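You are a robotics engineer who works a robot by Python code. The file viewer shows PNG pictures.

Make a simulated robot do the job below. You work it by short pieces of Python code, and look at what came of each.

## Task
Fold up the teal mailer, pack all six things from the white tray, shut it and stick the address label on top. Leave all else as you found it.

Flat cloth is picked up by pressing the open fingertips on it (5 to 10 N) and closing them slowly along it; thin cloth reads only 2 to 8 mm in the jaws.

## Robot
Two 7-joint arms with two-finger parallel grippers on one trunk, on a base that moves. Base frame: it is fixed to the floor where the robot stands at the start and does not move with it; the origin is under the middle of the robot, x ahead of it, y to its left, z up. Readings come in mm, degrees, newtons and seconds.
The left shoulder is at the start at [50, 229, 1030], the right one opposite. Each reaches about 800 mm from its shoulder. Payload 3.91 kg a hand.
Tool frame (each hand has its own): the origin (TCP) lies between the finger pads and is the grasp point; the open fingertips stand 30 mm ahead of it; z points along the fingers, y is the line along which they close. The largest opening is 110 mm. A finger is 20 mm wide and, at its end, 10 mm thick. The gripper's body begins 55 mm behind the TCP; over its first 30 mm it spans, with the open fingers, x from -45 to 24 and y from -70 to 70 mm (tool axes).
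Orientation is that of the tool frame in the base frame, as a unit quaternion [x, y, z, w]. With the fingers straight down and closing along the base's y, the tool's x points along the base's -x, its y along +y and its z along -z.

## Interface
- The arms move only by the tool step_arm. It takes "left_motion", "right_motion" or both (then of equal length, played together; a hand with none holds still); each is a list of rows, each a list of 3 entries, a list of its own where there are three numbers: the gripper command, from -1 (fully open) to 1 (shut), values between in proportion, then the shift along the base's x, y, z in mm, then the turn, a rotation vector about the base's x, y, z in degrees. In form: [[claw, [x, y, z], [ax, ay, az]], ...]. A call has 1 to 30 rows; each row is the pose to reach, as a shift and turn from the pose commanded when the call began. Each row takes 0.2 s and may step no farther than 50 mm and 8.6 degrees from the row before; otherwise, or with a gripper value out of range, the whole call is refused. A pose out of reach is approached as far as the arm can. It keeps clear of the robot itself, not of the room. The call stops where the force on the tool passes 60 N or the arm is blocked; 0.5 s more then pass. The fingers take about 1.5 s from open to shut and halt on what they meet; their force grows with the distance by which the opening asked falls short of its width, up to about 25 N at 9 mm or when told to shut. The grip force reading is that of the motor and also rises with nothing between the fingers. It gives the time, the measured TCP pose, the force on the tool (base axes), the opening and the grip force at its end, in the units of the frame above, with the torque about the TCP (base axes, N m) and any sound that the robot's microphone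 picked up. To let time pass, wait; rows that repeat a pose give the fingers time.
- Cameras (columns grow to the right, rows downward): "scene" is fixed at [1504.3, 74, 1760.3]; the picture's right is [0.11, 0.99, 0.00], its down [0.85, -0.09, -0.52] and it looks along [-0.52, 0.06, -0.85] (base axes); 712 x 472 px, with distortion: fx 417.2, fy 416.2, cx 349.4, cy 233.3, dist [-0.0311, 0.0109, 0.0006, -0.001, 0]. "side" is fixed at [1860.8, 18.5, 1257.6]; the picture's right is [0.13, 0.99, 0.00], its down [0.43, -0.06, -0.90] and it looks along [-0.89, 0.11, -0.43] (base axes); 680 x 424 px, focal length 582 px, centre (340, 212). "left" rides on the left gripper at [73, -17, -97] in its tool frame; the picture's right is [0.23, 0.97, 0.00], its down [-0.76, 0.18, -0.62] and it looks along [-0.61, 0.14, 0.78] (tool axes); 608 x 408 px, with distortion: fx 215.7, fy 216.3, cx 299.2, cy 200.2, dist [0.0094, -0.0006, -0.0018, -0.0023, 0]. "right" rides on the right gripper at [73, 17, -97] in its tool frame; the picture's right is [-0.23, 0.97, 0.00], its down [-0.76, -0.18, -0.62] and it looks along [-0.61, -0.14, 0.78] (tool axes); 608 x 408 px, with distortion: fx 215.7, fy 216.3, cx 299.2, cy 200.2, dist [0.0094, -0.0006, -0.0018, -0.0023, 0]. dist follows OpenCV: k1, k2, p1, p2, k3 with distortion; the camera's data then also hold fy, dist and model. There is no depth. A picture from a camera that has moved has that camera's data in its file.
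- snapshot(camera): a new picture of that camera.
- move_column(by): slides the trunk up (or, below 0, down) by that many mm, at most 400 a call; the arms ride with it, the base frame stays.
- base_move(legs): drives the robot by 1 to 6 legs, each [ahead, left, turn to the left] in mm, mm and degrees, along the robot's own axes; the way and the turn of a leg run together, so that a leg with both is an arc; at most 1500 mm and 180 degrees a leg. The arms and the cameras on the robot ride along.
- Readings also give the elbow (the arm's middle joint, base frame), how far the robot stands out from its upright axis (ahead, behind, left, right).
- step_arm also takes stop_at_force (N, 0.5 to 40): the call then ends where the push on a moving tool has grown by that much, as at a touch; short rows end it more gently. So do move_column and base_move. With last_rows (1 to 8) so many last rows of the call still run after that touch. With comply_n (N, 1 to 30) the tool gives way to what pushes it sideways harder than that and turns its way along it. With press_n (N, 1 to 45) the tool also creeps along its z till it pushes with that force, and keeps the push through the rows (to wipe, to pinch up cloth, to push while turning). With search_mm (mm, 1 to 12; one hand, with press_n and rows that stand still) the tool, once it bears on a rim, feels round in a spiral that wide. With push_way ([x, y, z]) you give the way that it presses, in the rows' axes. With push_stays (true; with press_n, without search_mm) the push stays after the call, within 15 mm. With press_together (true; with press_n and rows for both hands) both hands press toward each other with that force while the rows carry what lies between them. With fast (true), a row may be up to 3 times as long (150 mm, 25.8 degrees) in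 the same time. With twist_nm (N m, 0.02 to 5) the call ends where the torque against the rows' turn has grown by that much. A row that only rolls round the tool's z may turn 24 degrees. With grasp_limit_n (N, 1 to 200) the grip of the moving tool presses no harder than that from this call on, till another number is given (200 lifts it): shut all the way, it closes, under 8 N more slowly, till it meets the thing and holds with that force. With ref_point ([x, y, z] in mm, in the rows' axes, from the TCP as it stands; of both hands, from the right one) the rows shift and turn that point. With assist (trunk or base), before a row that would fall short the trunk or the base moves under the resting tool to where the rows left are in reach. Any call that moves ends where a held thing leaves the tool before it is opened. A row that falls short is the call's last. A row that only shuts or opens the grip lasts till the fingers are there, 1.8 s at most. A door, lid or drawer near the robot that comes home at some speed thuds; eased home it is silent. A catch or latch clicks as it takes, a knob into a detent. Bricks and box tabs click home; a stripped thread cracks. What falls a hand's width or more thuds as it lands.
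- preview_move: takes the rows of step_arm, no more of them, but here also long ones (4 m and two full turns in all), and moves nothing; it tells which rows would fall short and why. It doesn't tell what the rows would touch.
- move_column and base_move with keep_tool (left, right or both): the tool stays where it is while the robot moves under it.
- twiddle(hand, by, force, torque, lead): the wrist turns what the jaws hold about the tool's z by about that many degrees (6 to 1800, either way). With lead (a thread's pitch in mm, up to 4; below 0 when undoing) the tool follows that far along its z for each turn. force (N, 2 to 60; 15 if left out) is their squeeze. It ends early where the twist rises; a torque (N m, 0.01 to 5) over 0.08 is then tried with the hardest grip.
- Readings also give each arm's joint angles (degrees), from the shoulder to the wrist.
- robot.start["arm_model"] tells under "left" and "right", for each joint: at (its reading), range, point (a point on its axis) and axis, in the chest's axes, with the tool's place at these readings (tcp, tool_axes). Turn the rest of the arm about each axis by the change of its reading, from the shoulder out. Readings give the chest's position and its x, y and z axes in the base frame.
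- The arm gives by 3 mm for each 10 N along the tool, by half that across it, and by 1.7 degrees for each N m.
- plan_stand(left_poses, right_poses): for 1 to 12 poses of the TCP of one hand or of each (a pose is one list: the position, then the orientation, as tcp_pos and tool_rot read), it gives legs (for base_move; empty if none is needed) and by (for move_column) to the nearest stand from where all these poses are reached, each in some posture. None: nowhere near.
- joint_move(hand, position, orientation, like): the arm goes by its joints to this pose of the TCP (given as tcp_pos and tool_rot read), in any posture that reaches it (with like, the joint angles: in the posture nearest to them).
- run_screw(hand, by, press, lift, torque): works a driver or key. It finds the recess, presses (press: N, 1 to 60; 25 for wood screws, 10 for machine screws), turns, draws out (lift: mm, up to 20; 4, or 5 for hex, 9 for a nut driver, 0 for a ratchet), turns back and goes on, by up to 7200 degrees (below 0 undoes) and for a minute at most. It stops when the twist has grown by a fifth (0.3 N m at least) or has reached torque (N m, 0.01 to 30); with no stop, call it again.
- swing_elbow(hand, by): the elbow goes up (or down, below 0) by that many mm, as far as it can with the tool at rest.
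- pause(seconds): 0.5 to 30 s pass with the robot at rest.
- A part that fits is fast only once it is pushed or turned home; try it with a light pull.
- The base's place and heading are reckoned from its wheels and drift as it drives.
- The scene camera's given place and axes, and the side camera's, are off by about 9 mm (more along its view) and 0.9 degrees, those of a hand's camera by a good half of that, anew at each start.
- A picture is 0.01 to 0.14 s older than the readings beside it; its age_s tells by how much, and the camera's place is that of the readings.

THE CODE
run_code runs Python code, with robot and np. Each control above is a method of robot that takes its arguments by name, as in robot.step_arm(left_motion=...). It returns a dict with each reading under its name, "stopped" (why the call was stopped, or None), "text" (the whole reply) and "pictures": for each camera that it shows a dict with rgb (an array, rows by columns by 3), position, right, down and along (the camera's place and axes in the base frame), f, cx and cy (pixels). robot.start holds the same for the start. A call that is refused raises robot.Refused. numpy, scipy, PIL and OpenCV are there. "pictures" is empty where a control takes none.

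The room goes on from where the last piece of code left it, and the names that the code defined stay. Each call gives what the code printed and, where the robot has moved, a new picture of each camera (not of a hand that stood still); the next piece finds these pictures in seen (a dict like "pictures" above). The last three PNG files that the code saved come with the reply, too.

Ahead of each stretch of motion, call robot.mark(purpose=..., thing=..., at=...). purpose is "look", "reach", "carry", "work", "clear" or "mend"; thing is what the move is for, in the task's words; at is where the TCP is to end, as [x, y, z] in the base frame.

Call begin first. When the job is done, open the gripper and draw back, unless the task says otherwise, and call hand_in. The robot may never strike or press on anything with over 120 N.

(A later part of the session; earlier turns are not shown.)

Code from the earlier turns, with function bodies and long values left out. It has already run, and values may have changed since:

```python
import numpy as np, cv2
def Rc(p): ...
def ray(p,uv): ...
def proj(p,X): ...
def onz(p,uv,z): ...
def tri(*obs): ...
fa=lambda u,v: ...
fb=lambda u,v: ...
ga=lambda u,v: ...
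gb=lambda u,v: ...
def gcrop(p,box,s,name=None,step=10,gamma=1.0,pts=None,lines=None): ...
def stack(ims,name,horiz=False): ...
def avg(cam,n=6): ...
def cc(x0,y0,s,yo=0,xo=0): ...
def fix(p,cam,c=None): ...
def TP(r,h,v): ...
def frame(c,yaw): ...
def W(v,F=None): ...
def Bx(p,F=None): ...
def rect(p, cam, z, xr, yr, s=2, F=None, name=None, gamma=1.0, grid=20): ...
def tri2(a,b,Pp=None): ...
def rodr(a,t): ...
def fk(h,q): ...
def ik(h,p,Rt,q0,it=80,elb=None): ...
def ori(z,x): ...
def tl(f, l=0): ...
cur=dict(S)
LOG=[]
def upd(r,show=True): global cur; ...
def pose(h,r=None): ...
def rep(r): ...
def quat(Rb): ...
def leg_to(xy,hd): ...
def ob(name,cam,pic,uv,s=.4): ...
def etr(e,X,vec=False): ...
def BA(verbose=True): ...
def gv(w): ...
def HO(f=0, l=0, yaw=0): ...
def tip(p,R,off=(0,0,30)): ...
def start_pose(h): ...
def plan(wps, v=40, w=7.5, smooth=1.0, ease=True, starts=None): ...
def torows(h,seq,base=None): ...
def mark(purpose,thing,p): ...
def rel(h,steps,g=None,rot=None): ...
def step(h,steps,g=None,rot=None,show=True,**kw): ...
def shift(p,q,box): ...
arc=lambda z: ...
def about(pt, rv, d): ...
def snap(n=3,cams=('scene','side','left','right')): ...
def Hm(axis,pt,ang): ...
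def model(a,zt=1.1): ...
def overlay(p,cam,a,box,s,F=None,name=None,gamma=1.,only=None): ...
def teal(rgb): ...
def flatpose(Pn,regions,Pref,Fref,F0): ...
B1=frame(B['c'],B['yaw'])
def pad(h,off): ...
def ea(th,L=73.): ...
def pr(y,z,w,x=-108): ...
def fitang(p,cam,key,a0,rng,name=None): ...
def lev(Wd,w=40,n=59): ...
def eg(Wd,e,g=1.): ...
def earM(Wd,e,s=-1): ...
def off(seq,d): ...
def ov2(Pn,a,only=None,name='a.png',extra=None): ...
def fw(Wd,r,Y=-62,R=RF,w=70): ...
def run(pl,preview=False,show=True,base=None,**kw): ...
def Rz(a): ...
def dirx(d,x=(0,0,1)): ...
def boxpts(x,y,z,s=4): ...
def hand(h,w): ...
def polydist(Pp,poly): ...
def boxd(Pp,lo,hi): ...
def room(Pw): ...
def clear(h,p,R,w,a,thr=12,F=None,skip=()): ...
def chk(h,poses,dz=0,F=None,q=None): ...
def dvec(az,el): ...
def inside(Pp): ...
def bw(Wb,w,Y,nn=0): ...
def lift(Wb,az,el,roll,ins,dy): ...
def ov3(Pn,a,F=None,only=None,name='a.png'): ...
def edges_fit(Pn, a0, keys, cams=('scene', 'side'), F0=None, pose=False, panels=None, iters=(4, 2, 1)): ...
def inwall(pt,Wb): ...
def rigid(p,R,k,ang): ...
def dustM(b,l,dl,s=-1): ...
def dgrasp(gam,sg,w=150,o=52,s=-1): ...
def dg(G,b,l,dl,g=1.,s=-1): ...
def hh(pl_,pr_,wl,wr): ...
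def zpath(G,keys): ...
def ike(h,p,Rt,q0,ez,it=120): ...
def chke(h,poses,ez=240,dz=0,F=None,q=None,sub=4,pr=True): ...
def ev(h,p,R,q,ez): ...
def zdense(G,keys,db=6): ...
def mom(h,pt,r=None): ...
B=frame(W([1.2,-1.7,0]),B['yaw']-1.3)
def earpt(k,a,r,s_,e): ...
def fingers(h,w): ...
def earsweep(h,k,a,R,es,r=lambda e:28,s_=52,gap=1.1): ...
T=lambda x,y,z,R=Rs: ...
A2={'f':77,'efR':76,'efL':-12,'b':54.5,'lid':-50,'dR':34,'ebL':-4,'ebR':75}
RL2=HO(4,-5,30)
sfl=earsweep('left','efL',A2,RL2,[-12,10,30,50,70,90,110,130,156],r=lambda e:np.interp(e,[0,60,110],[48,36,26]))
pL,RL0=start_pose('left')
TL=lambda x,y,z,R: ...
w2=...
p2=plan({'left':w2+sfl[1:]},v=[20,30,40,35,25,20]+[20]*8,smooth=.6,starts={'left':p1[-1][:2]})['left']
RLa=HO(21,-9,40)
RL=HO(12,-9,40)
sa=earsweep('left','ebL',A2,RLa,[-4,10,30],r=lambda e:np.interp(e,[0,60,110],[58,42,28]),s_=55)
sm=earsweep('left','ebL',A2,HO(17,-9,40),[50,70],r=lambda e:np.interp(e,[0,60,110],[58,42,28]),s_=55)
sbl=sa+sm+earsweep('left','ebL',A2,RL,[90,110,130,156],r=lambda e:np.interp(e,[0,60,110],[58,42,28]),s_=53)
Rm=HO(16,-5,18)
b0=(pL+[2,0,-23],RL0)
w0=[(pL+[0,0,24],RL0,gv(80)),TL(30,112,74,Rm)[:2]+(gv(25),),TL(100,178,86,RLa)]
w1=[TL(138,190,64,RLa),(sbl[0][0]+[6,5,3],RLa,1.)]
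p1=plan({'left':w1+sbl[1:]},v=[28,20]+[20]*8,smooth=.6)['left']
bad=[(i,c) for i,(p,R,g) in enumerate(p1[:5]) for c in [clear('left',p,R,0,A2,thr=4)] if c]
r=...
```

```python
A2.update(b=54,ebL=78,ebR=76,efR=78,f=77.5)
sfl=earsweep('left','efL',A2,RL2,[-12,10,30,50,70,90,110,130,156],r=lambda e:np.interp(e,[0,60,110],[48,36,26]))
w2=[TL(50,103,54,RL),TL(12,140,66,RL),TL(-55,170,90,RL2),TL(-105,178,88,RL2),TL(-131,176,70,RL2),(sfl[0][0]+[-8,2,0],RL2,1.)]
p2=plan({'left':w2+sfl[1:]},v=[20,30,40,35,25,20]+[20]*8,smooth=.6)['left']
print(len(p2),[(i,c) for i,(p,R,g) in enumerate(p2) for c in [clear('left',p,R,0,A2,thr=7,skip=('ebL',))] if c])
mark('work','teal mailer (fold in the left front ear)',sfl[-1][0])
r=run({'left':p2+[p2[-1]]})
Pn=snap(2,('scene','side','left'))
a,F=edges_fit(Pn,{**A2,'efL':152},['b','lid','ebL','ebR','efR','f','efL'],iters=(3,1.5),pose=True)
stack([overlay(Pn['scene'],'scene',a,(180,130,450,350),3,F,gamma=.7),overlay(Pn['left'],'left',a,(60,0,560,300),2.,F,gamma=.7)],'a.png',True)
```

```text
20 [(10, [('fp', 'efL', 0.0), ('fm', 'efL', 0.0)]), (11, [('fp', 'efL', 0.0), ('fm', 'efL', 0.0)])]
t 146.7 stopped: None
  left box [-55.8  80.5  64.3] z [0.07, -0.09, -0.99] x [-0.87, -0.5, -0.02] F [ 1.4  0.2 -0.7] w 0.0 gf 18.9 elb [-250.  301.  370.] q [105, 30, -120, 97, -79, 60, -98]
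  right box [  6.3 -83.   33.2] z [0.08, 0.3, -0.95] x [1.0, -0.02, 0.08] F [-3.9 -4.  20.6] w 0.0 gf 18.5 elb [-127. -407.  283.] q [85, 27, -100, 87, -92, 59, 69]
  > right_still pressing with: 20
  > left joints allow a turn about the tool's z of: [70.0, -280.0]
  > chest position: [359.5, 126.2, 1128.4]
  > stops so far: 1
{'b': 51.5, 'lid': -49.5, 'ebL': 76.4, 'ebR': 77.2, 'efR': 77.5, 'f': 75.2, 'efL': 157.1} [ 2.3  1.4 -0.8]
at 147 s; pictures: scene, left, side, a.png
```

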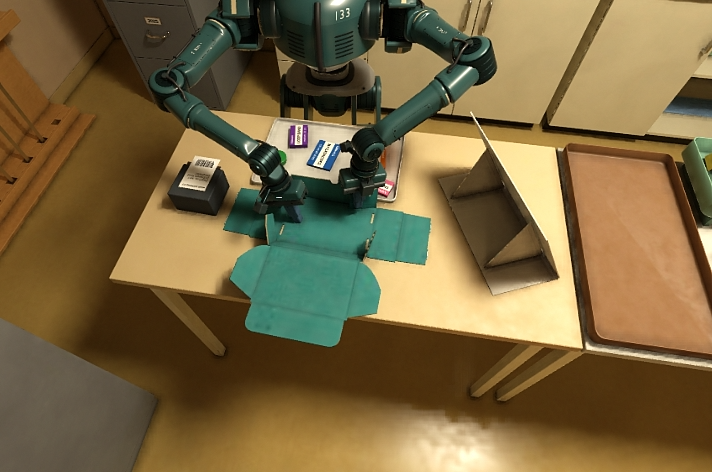

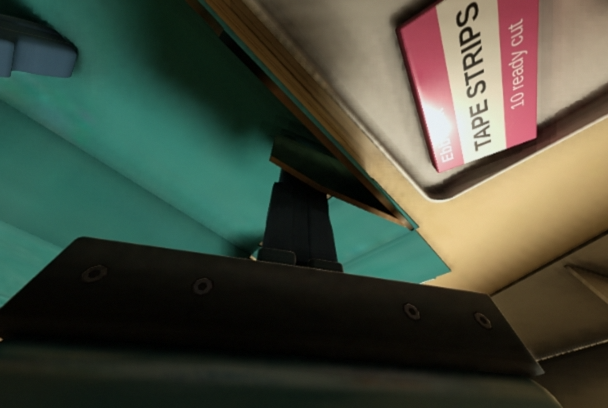

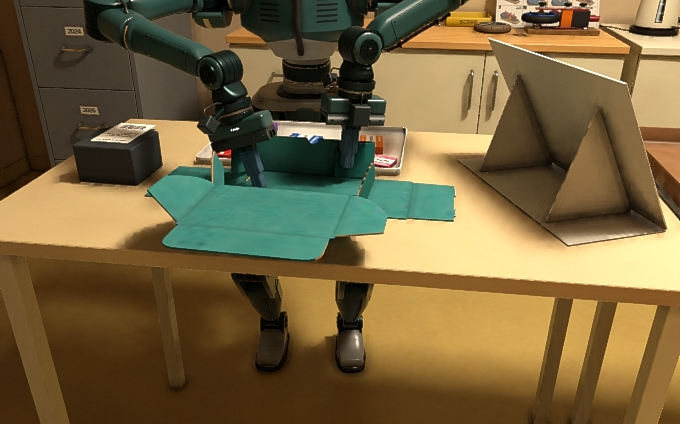

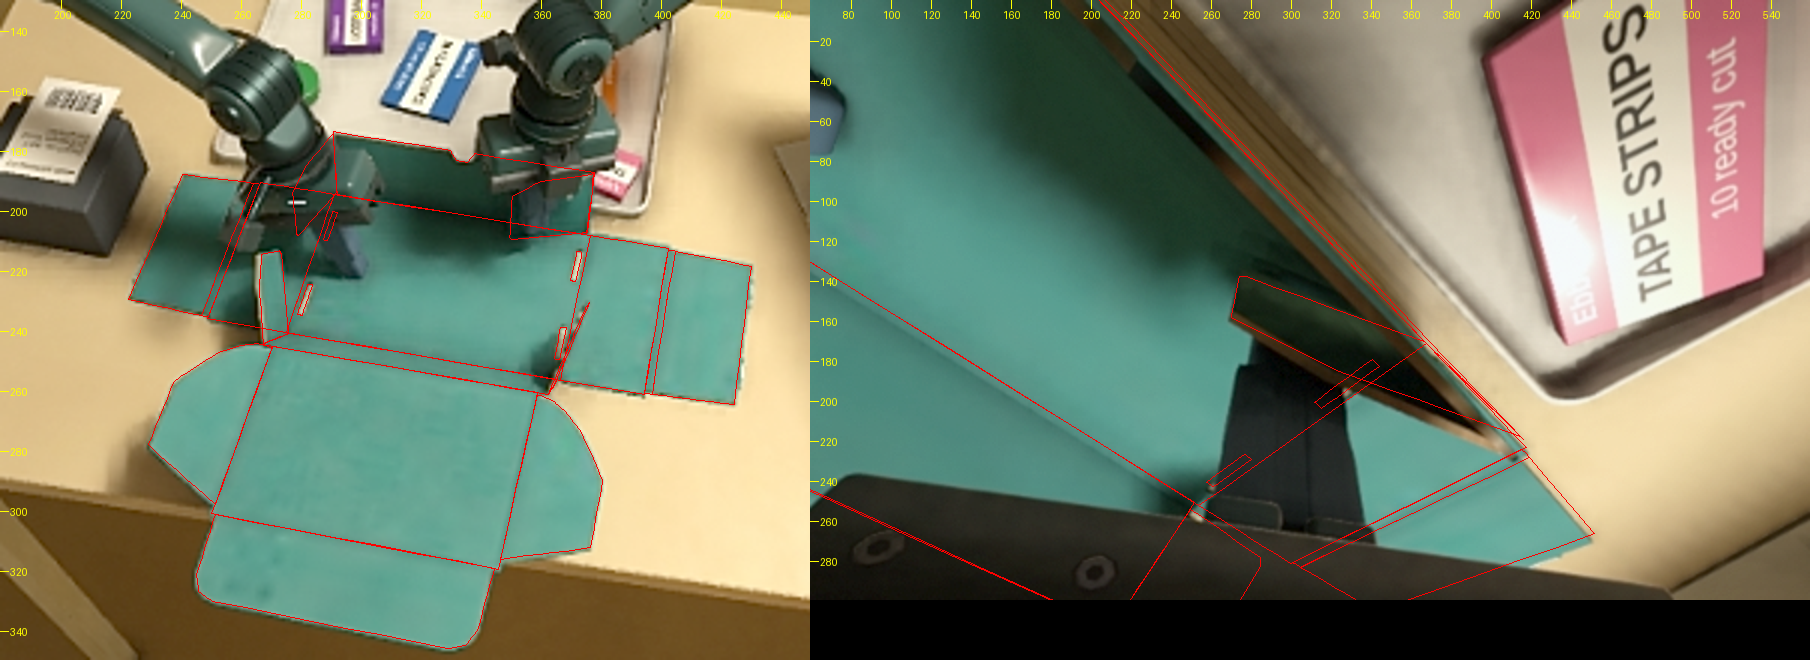

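```python
import linecache
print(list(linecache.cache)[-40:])
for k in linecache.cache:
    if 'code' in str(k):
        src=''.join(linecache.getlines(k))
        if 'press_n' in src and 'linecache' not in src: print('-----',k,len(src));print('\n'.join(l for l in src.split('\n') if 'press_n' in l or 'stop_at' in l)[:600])
for r_ in LOG[-32:-14]:
    print(r_.get('time'),Bx(np.array(r_['right_tcp_pos'])),np.round(np.array(r_['right_force'])@B['R'],1),r_['right_grip_width'],(r_['stopped'] or '')[:40])
```

```text
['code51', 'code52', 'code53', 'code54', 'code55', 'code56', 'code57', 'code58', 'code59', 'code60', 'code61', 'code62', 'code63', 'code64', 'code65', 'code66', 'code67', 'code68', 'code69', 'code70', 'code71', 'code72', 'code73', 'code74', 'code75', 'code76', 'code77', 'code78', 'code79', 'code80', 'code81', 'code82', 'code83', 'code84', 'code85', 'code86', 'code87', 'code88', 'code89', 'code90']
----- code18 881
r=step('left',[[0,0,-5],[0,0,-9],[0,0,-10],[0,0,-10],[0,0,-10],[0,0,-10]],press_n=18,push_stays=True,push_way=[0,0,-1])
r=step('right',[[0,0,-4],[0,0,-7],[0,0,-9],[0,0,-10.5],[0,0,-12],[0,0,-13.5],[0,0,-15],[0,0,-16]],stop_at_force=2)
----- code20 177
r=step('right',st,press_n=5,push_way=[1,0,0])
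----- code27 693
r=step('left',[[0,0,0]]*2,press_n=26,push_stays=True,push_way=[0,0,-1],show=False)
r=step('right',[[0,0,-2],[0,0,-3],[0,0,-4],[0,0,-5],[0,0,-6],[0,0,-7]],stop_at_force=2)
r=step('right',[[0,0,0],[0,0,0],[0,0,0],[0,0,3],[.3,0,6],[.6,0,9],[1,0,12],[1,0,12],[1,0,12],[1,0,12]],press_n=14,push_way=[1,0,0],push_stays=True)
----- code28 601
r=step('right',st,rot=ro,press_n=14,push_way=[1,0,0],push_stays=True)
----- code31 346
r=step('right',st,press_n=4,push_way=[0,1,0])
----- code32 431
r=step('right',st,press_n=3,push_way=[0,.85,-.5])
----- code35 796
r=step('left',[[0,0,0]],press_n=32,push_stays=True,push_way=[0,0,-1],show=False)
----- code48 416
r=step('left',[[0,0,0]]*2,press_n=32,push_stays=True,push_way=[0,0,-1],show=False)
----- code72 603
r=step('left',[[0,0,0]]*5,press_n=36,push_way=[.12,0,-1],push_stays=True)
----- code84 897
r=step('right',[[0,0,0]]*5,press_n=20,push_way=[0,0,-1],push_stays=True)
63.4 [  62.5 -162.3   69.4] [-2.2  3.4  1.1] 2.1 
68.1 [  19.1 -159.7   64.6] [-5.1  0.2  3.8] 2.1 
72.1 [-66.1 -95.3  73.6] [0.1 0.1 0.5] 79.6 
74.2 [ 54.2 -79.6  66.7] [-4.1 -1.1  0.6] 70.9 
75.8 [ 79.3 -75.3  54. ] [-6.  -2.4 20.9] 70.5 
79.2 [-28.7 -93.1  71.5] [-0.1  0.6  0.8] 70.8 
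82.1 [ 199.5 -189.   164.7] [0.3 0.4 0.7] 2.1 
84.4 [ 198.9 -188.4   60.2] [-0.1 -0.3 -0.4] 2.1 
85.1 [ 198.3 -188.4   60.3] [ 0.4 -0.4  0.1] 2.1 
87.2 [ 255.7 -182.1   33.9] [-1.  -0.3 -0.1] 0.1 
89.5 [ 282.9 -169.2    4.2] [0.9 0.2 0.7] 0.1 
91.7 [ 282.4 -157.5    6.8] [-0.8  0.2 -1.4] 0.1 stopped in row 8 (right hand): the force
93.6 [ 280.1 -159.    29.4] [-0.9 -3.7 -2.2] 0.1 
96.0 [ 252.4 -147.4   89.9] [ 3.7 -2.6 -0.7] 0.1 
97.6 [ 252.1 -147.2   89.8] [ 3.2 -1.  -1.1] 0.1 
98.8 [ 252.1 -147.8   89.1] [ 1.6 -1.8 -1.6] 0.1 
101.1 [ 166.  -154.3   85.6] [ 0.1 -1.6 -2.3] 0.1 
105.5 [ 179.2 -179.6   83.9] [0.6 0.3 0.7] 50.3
at 147 s; pictures: none, as the robot has not moved
```

```python
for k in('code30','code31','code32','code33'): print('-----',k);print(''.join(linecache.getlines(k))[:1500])
for r_ in LOG:
    if 25<r_.get('time',0)<58: print(r_.get('time'),Bx(np.array(r_['right_tcp_pos'])),np.round(np.array(r_['right_force'])@B['R'],1),r_['right_grip_width'],(r_['stopped'] or '')[:40])
```

```text
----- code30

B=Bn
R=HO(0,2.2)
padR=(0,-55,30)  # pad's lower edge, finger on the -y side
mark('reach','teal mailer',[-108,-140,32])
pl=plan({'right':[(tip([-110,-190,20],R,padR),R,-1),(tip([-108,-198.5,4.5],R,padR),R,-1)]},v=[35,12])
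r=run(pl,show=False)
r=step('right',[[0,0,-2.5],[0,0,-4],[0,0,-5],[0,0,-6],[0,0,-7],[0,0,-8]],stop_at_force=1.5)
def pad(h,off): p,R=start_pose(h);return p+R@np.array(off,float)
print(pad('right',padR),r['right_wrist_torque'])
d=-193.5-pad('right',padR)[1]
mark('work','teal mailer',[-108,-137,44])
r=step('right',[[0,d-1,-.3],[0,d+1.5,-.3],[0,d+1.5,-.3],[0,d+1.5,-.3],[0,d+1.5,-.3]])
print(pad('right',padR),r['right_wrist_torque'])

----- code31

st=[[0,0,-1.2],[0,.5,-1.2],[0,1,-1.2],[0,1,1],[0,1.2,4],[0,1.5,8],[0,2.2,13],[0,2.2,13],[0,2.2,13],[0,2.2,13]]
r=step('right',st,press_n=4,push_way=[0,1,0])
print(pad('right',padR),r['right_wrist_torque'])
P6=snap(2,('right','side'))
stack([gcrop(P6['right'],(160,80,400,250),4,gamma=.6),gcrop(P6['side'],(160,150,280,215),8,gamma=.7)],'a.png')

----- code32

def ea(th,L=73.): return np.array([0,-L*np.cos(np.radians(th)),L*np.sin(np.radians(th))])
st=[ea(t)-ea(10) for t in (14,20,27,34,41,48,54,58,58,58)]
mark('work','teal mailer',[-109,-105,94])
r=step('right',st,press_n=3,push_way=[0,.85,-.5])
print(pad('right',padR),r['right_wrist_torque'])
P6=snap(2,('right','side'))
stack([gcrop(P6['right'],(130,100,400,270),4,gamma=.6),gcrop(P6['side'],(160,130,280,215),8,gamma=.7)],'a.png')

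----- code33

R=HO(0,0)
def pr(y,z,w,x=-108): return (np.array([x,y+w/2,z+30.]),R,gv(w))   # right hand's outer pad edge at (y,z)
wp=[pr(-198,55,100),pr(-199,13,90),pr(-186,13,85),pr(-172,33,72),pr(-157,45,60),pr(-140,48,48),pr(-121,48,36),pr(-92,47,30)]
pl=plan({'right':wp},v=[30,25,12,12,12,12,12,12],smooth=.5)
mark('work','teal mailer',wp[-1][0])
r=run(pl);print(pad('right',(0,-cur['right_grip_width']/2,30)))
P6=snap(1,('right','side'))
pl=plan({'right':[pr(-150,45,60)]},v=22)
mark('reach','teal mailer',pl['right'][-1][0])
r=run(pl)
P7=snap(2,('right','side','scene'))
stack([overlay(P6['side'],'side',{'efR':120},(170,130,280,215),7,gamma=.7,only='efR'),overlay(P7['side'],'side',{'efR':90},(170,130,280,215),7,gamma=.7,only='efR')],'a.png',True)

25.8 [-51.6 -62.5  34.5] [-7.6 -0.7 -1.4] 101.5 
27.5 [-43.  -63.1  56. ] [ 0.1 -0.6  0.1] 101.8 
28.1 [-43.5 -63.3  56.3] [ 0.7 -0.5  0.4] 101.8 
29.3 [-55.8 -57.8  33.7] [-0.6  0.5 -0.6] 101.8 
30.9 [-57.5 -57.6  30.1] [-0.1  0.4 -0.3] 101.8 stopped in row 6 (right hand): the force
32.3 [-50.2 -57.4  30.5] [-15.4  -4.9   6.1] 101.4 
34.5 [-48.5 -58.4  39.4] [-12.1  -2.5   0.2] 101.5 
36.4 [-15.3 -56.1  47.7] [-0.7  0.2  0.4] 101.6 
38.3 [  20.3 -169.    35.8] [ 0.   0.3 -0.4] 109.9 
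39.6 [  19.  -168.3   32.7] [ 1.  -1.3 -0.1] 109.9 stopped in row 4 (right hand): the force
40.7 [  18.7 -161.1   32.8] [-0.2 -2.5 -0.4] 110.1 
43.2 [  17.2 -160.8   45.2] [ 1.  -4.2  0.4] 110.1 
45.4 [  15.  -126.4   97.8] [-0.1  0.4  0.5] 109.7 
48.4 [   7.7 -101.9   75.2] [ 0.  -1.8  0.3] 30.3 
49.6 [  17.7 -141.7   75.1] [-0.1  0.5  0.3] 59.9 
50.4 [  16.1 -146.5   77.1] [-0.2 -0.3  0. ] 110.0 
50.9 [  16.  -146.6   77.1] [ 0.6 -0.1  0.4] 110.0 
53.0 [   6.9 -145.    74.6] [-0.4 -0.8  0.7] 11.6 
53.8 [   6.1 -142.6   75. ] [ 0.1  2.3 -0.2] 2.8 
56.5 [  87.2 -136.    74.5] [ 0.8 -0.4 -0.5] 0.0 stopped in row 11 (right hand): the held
at 147 s; pictures: none, as the robot has not moved
```

```python
B=frame(W([1.0,1.6,0]),B['yaw']+.1)
A2.update(b=52,lid=-49.5,ebL=77,ebR=77,efR=78,efL=78,f=76)
Rp=HO(0,-2.5);padL=(0,40,30)
wp=[TL(-34,96,42,RL2),TL(-2,112,72,HO(2,-4,18)),(tip([5,160,88],HO(0,-3,6)),HO(0,-3,6),gv(10)),(tip([0,268,42],Rp,padL),Rp,gv(78)),(tip([0,280,16],Rp,padL),Rp,gv(80)),(tip([0,280,4.5],Rp,padL),Rp,gv(80))]
pl=plan({'left':wp},v=[20,28,32,30,20,10],smooth=.6)
print([(i,c) for i,(p,R,g) in enumerate(pl['left']) for c in [clear('left',p,R,55*(1-g),A2,thr=5)] if c])
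q=chk('left',pl['left'][::4]+pl['left'][-1:])
```

```text
[(11, [('fp', 'table', 4.1)])]
[-50.  85.  67.] q [ 105.   30. -120.   95.  -78.   60. -100.] err 0.2 reach 440 elbO [-315.  355.  370.] {}
[  2. 147. 113.] q [ 105.   30. -116.   77.  -70.   73. -138.] err 0.0 reach 502 elbO [-315.  353.  371.] {}
[  0. 234.  63.] q [  99.   37. -117.   72.  -73.   71. -159.] err 0.0 reach 517 elbO [-330.  386.  341.] {'stand': 74}
[  0. 241.  36.] q [  96.   37. -118.   70.  -74.   68. -160.] err 0.0 reach 522 elbO [-328.  385.  328.] {'stand': 58}
at 147 s; pictures: none, as the robot has not moved
```

```python
for ez in(400,415,425):
    q=chke('left',[start_pose('left')],ez)
    chk('left',pl['left'][2::3]+pl['left'][-1:],q=q);print()
```

```text
[-57, 79, 64] q [111, 26, -130, 97, -72, 53, -100]  err 0.0 reach 434 elbO [-314, 336, 401] {}
[-18. 107.  88.] q [ 110.   27. -127.   86.  -67.   60. -117.] err 0.0 reach 473 elbO [-313.  337.  395.] {}
[  4. 173. 110.] q [ 108.   30. -124.   75.  -64.   70. -148.] err 0.0 reach 507 elbO [-319.  353.  386.] {}
[  0. 234.  63.] q [ 103.   35. -125.   72.  -67.   67. -160.] err 0.1 reach 517 elbO [-327.  378.  359.] {'stand': 87}
[  0. 241.  36.] q [ 100.   35. -126.   70.  -68.   65. -162.] err 0.0 reach 522 elbO [-324.  377.  344.] {'stand': 71}
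[  0. 241.  36.] q [ 100.   35. -126.   70.  -68.   65. -162.] err 0.0 reach 522 elbO [-324.  377.  344.] {'stand': 71}

[-57, 79, 64] q [114, 24, -135, 97, -67, 49, -102]  err 0.0 reach 434 elbO [-314, 324, 416] {}
[-18. 107.  88.] q [ 113.   25. -131.   86.  -63.   58. -118.] err 0.0 reach 473 elbO [-313.  329.  407.] {}
[  4. 173. 110.] q [ 111.   29. -128.   75.  -61.   68. -149.] err 0.0 reach 507 elbO [-319.  348.  396.] {}
[  0. 234.  63.] q [ 105.   34. -129.   72.  -64.   65. -161.] err 0.1 reach 517 elbO [-326.  373.  367.] {'stand': 93}
[  0. 241.  36.] q [ 102.   34. -130.   70.  -65.   63. -162.] err 0.0 reach 522 elbO [-322.  372.  352.] {'stand': 77}
[  0. 241.  36.] q [ 102.   34. -130.   70.  -65.   63. -162.] err 0.0 reach 522 elbO [-322.  372.  352.] {'stand': 77}

[-57, 79, 64] q [116, 22, -138, 97, -64, 47, -103]  err 0.0 reach 434 elbO [-315, 315, 426] {}
[-18. 107.  88.] q [ 114.   23. -134.   86.  -60.   56. -120.] err 0.2 reach 473 elbO [-313.  323.  415.] {}
[  4. 173. 110.] q [ 112.   28. -130.   75.  -59.   67. -150.] err 0.0 reach 507 elbO [-318.  343.  402.] {}
[  0. 234.  63.] q [ 107.   33. -132.   72.  -62.   64. -162.] err 0.1 reach 517 elbO [-325.  369.  373.] {}
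[  0. 241.  36.] q [ 103.   33. -132.   70.  -62.   62. -163.] err 0.0 reach 522 elbO [-321.  368.  358.] {'stand': 81}
[  0. 241.  36.] q [ 103.   33. -132.   70.  -62.   62. -163.] err 0.0 reach 522 elbO [-321.  368.  358.] {'stand': 81}
at 147 s; pictures: none, as the robot has not moved
```

```python
def lpath(X):
    wp=[TL(-34,96,42,RL2),TL(-2,112,72,HO(2,-4,18)),(tip([8,160,88],HO(0,-3,6)),HO(0,-3,6),gv(10)),(tip([X,270,42],Rp,padL),Rp,gv(78)),(tip([X,282,16],Rp,padL),Rp,gv(80)),(tip([X,282,4.5],Rp,padL),Rp,gv(80))]
    return plan({'left':wp},v=[20,28,32,30,20,10],smooth=.6)
for X,dz,ez in((41,0,372),(41,0,410),(41,50,397),(0,80,412),(41,80,412)):
    print(X,dz,ez);q=chke('left',[start_pose('left')],ez,dz=dz,pr=False)
    import io,contextlib
    s=io.StringIO()
    with contextlib.redirect_stdout(s): chk('left',lpath(X)['left'],q=q,dz=dz)
    print(s.getvalue().split('\n')[-2])
```

```text
41 0 372
[ 41. 243.  36.] q [  93.   29. -116.   54.  -70.   71. -168.] err 0.0 reach 562 elbO [-304.  347.  314.] {'stand': 66}
41 0 410
[ 41. 243.  36.] q [  96.   27. -125.   54.  -62.   68. -170.] err 0.0 reach 562 elbO [-301.  339.  329.] {'stand': 81}
41 50 397
[ 41. 243.  36.] q [  87.   26. -117.   49.  -70.   67. -170.] err 0.0 reach 572 elbO [-300.  336.  335.] {'stand': 87}
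0 80 412
[  0. 243.  36.] q [  87.   33. -120.   63.  -74.   60. -163.] err 0.0 reach 541 elbO [-317.  368.  367.] {'stand': 86}
41 80 412
[ 41. 243.  36.] q [  83.   24. -117.   45.  -70.   65. -172.] err 0.0 reach 579 elbO [-297.  326.  347.] {}
at 147 s; pictures: none, as the robot has not moved
```

```python
mark('reach','teal mailer (left side flap)',tip([0,280,4],Rp,padL))
r=upd(robot.swing_elbow(hand='left',by=50),False)
print(Bx(cur['left_elbow'],B1),cur['left_joint angles'],r['stopped'])
wp=[TL(-34,96,42,RL2),TL(-2,112,72,HO(2,-4,18)),(tip([5,160,88],HO(0,-3,6)),HO(0,-3,6),gv(10)),(tip([0,266,48],Rp,padL),Rp,gv(78)),(tip([0,280,26],Rp,padL),Rp,gv(80))]
r=run(plan({'left':wp},v=[20,28,32,30,20],smooth=.6))
chk('left',[start_pose('left'),(tip([0,280,0],Rp,padL),Rp)])
Pn=snap(3,('scene','side','left'))
a,F=edges_fit(Pn,A2,['b','lid','ebL','ebR','efR','f','efL'],iters=(3,1.5),pose=True)
stack([overlay(Pn['scene'],'scene',a,(180,50,560,350),2.2,gamma=.7),overlay(Pn['left'],'left',a,(60,0,560,300),2.,gamma=.7)],'a.png',True)
```

```text
[-311.5  317.2  420.4] [114.6, 22.7, -135.7, 96.6, -66.3, 48.1, -102.3] None
t 150.3 stopped: None
  left box [  0.9 241.2  56.7] z [-0.0, -0.04, -1.0] x [-1.0, -0.0, 0.0] F [0.3 0.2 0. ] w 79.5 gf 0.1 elb [-272.  332.  346.] q [100, 36, -121, 71, -71, 69, -160]
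  right box [  5.1 -84.5  33.2] z [0.08, 0.3, -0.95] x [1.0, -0.01, 0.08] F [-3.7 -2.2 20.5] w 0.0 gf 19.2 elb [-129. -409.  281.] q [85, 27, -100, 87, -92, 59, 69]
  > right_still pressing with: 20
  > left joints allow a turn about the tool's z of: [10.0, -340.0]
  > chest position: [359.6, 126.3, 1130.4]
  > stops so far: 1
[  1. 241.  57.] q [ 100.   36. -121.   71.  -71.   69. -160.] err 0.0 reach 521 elbO [-328.  383.  345.] {'stand': 75}
[  0. 241.  32.] q [  97.   36. -121.   70.  -72.   66. -161.] err 0.0 reach 523 elbO [-325.  381.  333.] {'stand': 61}
{'b': 51.0, 'lid': -49.1, 'ebL': 75.2, 'ebR': 77.8, 'efR': 78.0, 'f': 77.0, 'efL': 85.3} [ 0.6 -0.9 -1.7]
at 150 s; pictures: scene, left, side, a.png
```

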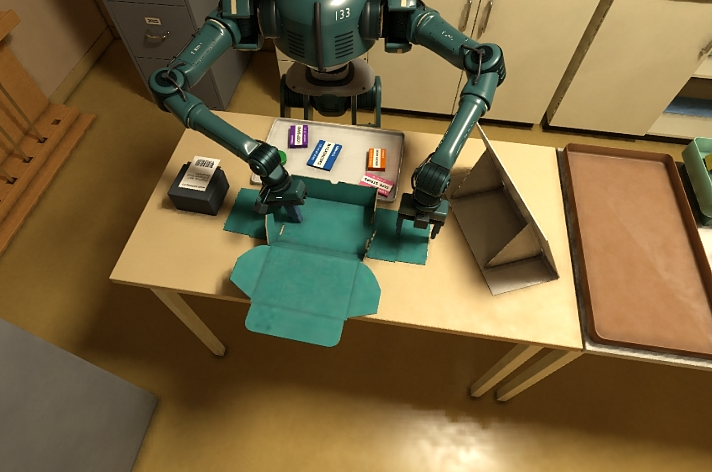

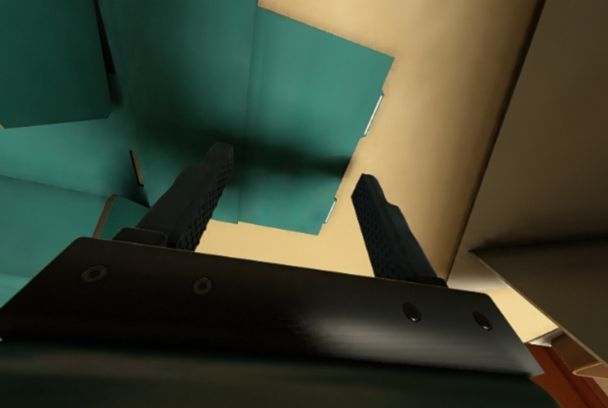

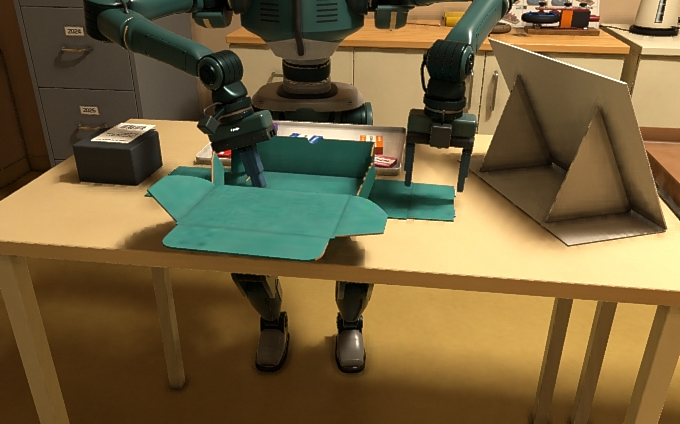

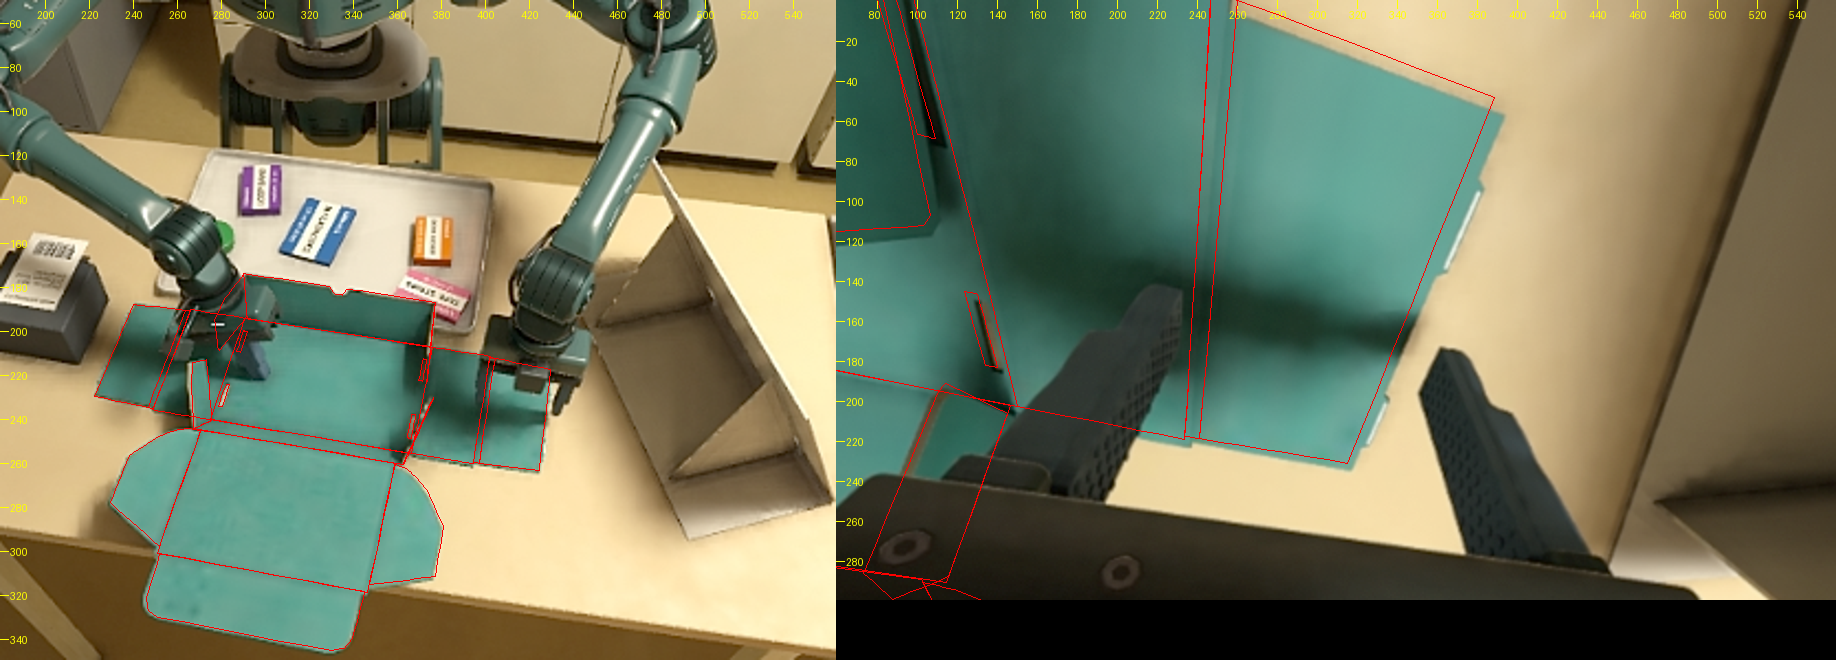

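```python
r=upd(robot.swing_elbow(hand='left',by=30),False)
p=pad('left',padL);print(p,Bx(cur['left_elbow'],B1))
r=run(plan({'left':[(tip([4,279.5,4.0],Rp,padL),Rp,gv(80))]},v=12),show=False)
r=step('left',[[0,0,-2],[0,0,-3.5],[0,0,-4.5],[0,0,-5.5],[0,0,-6.5],[0,0,-7.5]],stop_at_force=1.5)
print(pad('left',padL),pad('left',(0,-50,30)),r['left_wrist_torque']);chk('left',[start_pose('left')])
```

```text
[  1.  278.6  25.3] [-318.4  363.2  376.3]
t 153.7 stopped: stopped in row 4 (left hand): the force on the tool changed by as much as was asked; the commanded pose now lies on the row's line, as far along as the tool got
  left box [  2.7 243.3  32.1] z [0.0, -0.04, -1.0] x [-1.0, -0.0, -0.0] F [-0.  -0.5 -0.5] w 79.5 gf 0.1 elb [-263.  325.  337.] q [98, 35, -124, 68, -69, 65, -162]
  right box [  5.2 -84.4  33.2] z [0.09, 0.3, -0.95] x [1.0, -0.02, 0.08] F [-3.1 -3.8 20.2] w 0.0 gf 18.4 elb [-129. -407.  282.] q [85, 27, -100, 87, -92, 59, 69]
  > right_still pressing with: 20
  > left joints allow a turn about the tool's z of: [10.0, -340.0]
  > chest position: [359.3, 125.9, 1131.6]
  > stops so far: 1
  > stopped in row 4 (left hand): the force on the tool changed by as much as was asked; the commanded pose now lies on the row's line, as far along as the tool got
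[  2.7 281.9   0.4] [  2.7 192.    4.2] [0.01, 0.03, 0.0]
[  3. 243.  32.] q [  98.   35. -124.   69.  -69.   65. -162.] err 0.0 reach 527 elbO [-323.  376.  338.] {'stand': 66}
at 154 s; pictures: scene, left, side
```

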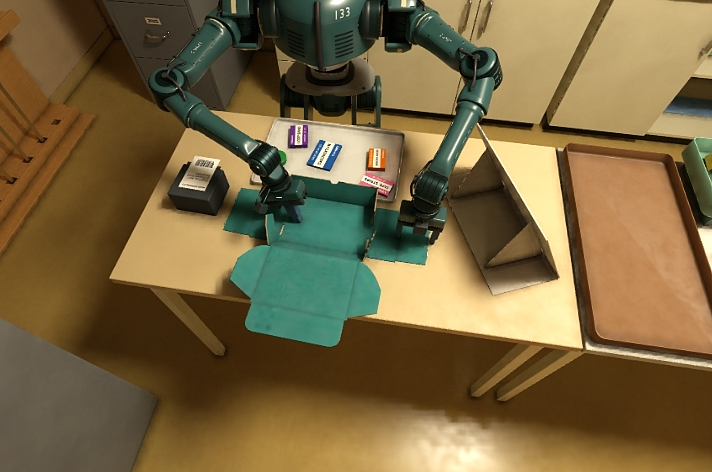

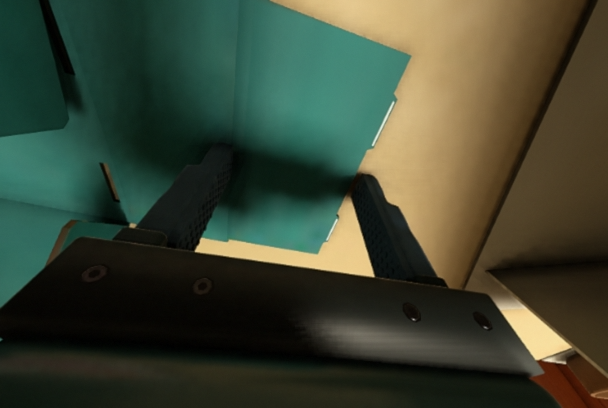

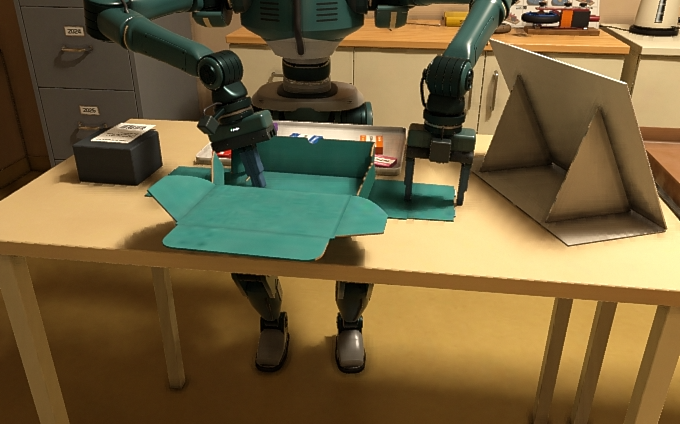

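```python
mark('work','teal mailer (lift the left side flap)',tip([3,170,140],Rp,padL))
r=step('left',[[0,-3,-.3],[0,-5.5,-.5],[0,-6.5,-.6],[0,-6.5,-.6],[0,-6.5,-.6],[0,-6.6,1.5],[0,-6.8,5],[0,-7.2,10],[0,-7.6,15],[0,-8,18]],press_n=4,push_way=[0,-1,0])
print(pad('left',padL),r['left_wrist_torque'])
Pn=snap(2,('left','side'))
stack([gcrop(Pn['left'],(200,40,480,270),3,gamma=.6,step=20),gcrop(Pn['side'],(350,140,490,240),7,gamma=.7)],'a.png',True)
```

```text
t 156.2 stopped: None
  left box [  3.3 236.2  49.4] z [-0.0, -0.03, -1.0] x [-1.0, -0.0, 0.0] F [-0.5  2.6  0. ] w 80.3 gf 1.9 elb [-265.  321.  348.] q [100, 35, -123, 70, -70, 67, -160]
  right box [  5.2 -84.4  33.2] z [0.09, 0.3, -0.95] x [1.0, -0.02, 0.08] F [-3.9 -5.  20.2] w 0.0 gf 18.5 elb [-129. -407.  282.] q [85, 27, -100, 87, -92, 59, 69]
  > right_still pressing with: 20
  > left joints allow a turn about the tool's z of: [10.0, -340.0]
  > chest position: [359.4, 126.1, 1131.6]
  > stops so far: 1
[  3.3 275.2  18. ] [0.1, -0.03, 0.01]
at 156 s; pictures: scene, left, side, a.png
```

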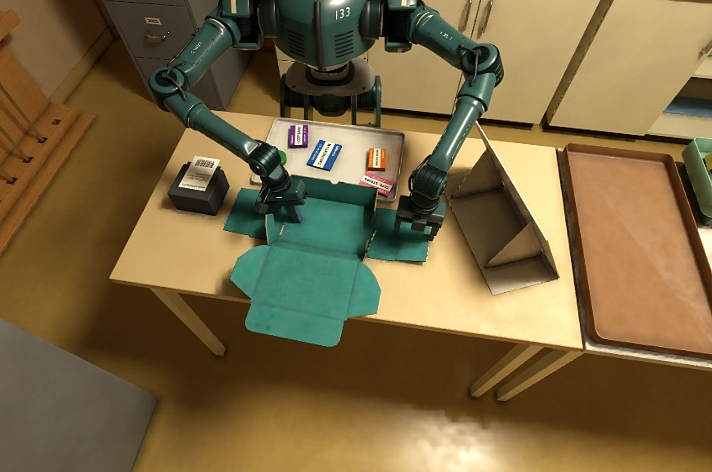

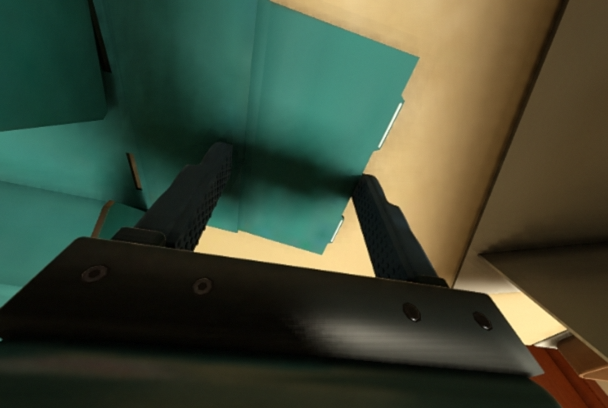

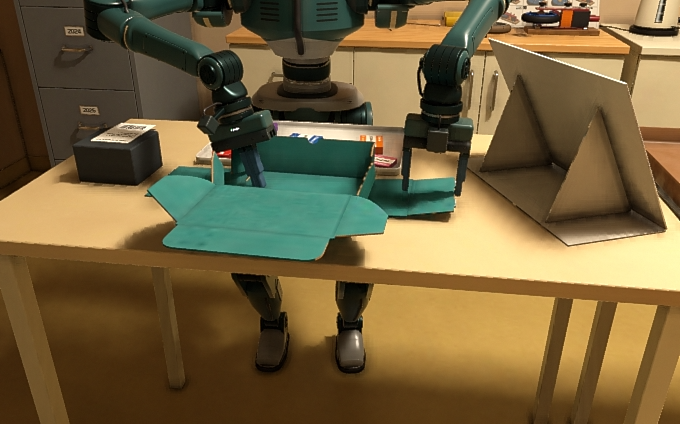

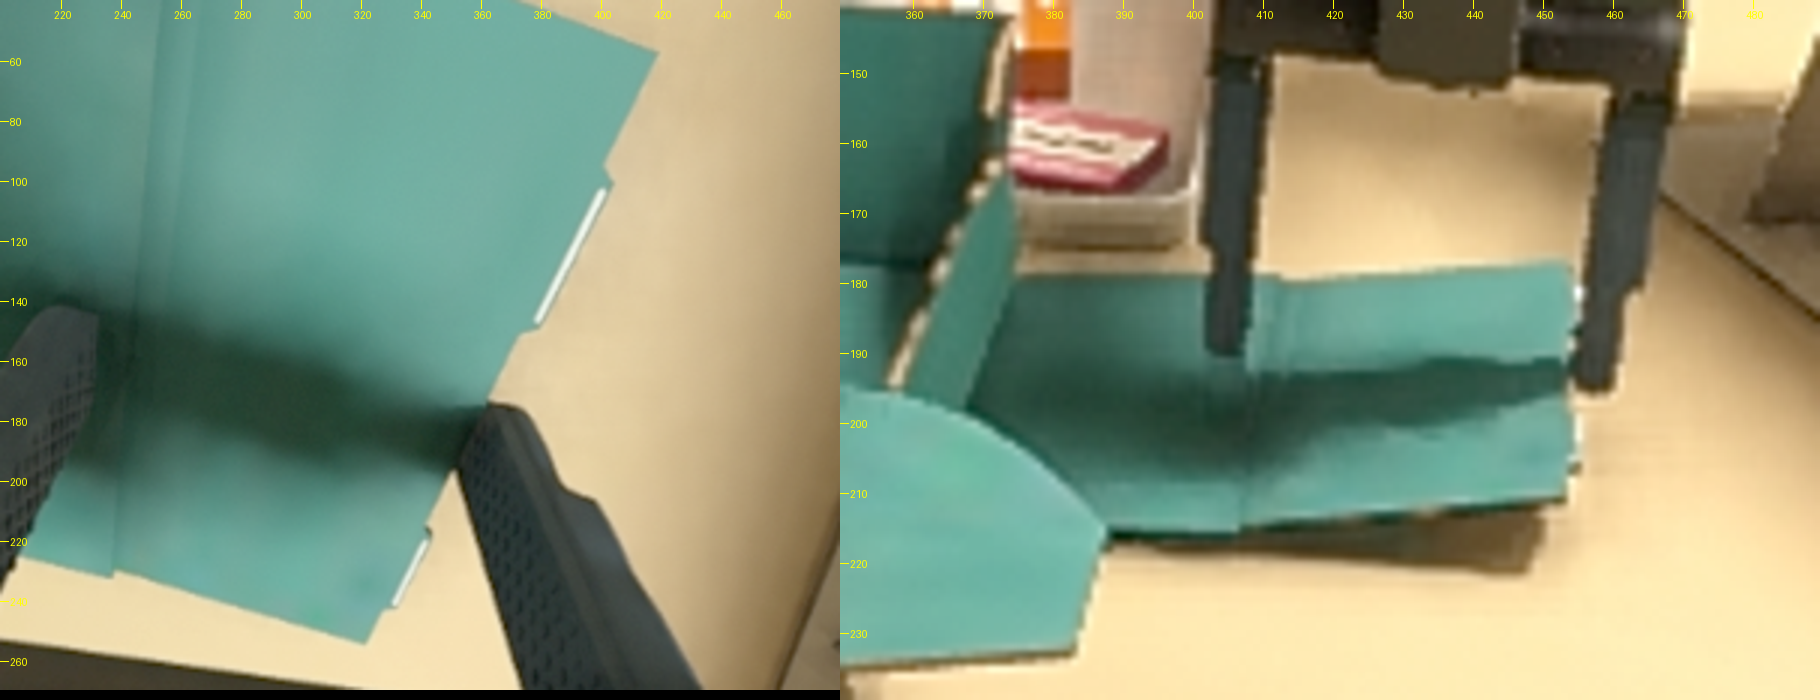

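```python
def fa(th): 
    L=np.interp(th,[7,80],[151,145]);return np.array([0,L*np.cos(np.radians(th)),L*np.sin(np.radians(th))])
st=[fa(t)-fa(7) for t in (9,12.5,17,22,27,32,37,42,47,52,57,62,67,72,76,79,80)]
r=step('left',st,press_n=2.5,push_way=[0,-.85,-.5])
print(pad('left',padL),r['left_wrist_torque'])
Pn=snap(2,('left','side','scene'))
a,F=edges_fit(Pn,{**A2,'oL':68,'sL':10,'iL':10},['oL','sL','iL'],iters=(6,3,1.5))
stack([overlay(Pn['left'],'left',a,(60,0,560,300),1.8,gamma=.7),overlay(Pn['side'],'side',a,(300,40,490,240),4,gamma=.7)],'a.png',True)
```

```text
t 160.1 stopped: None
  left box [  2.4  99.6 166.2] z [0.0, -0.04, -1.0] x [-1.0, -0.0, -0.0] F [1.1 0.  0.5] w 79.6 gf 0.1 elb [-238.  272.  406.] q [110, 24, -115, 76, -66, 78, -143]
  right box [  5.3 -84.4  33.2] z [0.08, 0.3, -0.95] x [1.0, -0.01, 0.08] F [-3.8 -3.4 20.1] w 0.0 gf 18.7 elb [-129. -407.  282.] q [85, 27, -100, 87, -92, 59, 69]
  > right_still pressing with: 20
  > left joints allow a turn about the tool's z of: [30.0, -330.0]
  > chest position: [359.4, 125.9, 1131.6]
  > stops so far: 1
[  2.3 138.3 134.5] [0.03, 0.02, 0.02]
{'oL': 93.6, 'sL': -11.8, 'iL': 19.3} []
at 160 s; pictures: scene, left, side, a.png
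```

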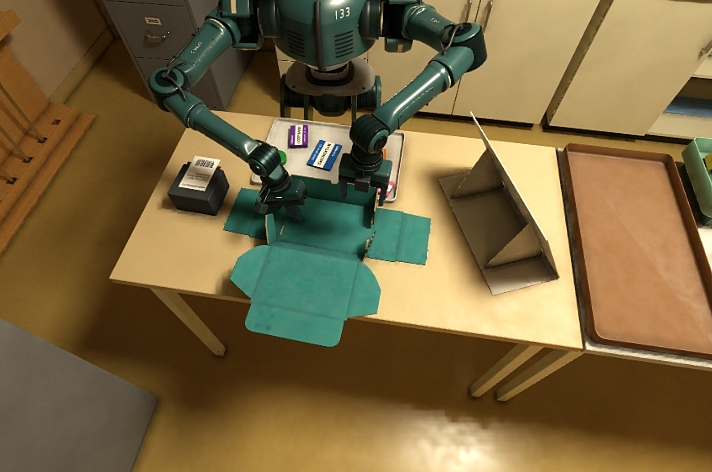

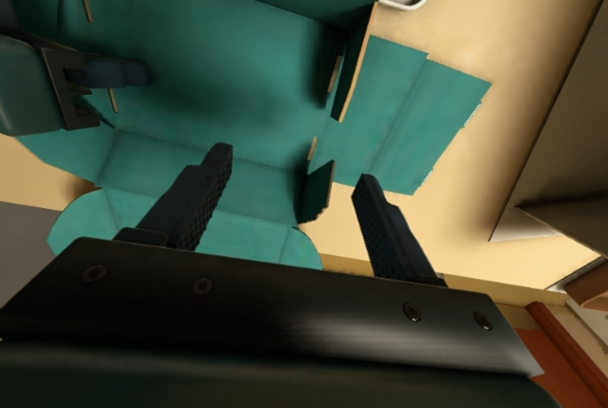

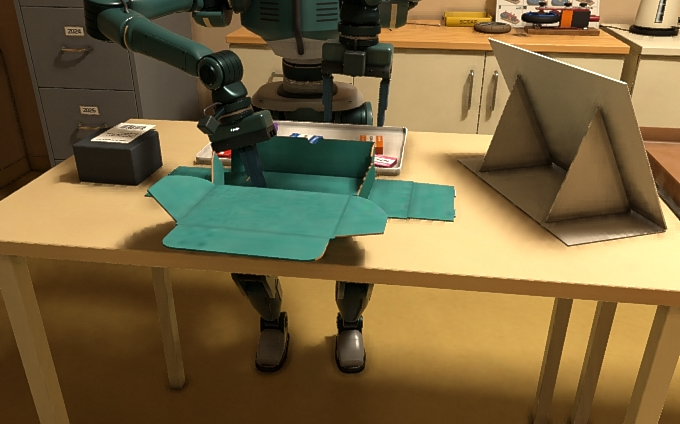

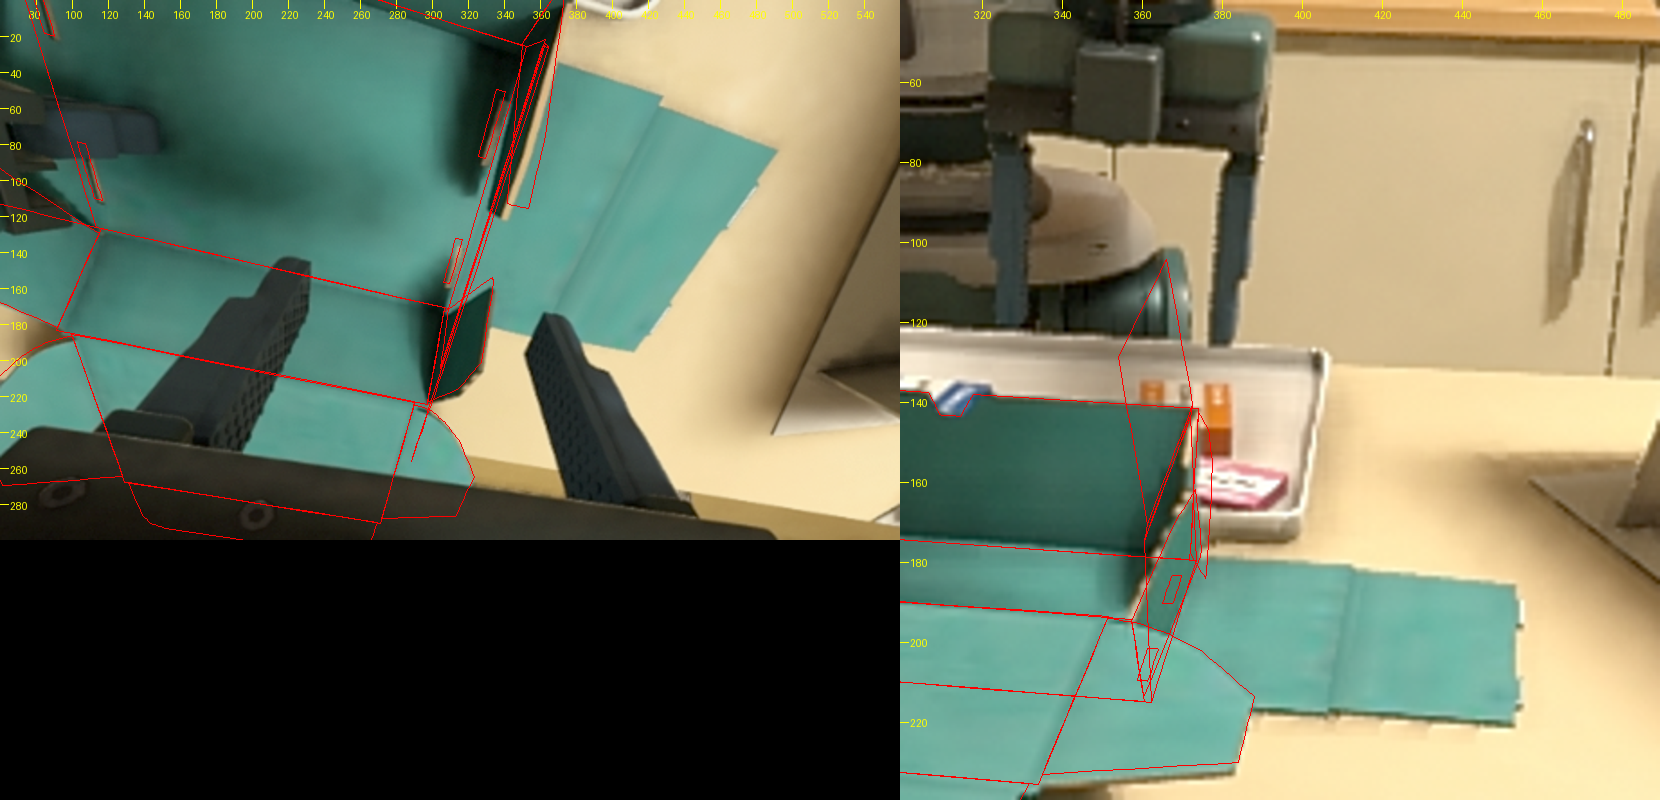

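```python
mark('mend','teal mailer (left side flap)',tip([4,282,1],Rp,padL))
wp=[(tip([4,235,100],Rp,padL),Rp,gv(80)),(tip([4,283,36],Rp,padL),Rp,gv(80)),(tip([4,283,4.5],Rp,padL),Rp,gv(80))]
r=run(plan({'left':wp},v=[40,35,16],smooth=.7),show=False)
print(pad('left',padL))
r=step('left',[[0,0,-2],[0,0,-3.5],[0,0,-4.5],[0,0,-5.5],[0,0,-6.5],[0,0,-7.5],[0,0,-8.5]],stop_at_force=1.5)
print(pad('left',padL));chk('left',[start_pose('left')])
Pn=snap(2,('left','side'))
stack([gcrop(Pn['left'],(200,40,480,270),3,gamma=.6,step=20),gcrop(Pn['side'],(350,140,490,240),7,gamma=.7)],'a.png',True)
```

```text
[  4.6 281.9   7. ]
t 164.0 stopped: stopped in row 7 (left hand): the force on the tool changed by as much as was asked; the commanded pose now lies on the row's line, as far along as the tool got
  left box [  5.5 242.3  32.4] z [0.0, -0.04, -1.0] x [-1.0, -0.0, -0.0] F [-0.1 -0.4 -0.7] w 79.6 gf 0.0 elb [-263.  325.  327.] q [96, 35, -120, 68, -72, 67, -162]
  right box [  5.3 -84.3  33.2] z [0.09, 0.3, -0.95] x [1.0, -0.01, 0.09] F [-3.1 -3.2 20.7] w 0.0 gf 18.1 elb [-131. -405.  280.] q [85, 27, -100, 87, -92, 59, 69]
  > right_still pressing with: 20
  > left joints allow a turn about the tool's z of: [10.0, -340.0]
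  > chest position: [359.8, 126.7, 1128.7]
  > stops so far: 1
  > stopped in row 7 (left hand): the force on the tool changed by as much as was asked; the commanded pose now lies on the row's line, as far along as the tool got
[  5.4 281.    0.7]
[  5. 242.  32.] q [  97.   35. -120.   68.  -72.   67. -161.] err 0.0 reach 528 elbO [-323.  378.  329.] {'stand': 61}
at 164 s; pictures: scene, left, side, a.png
```

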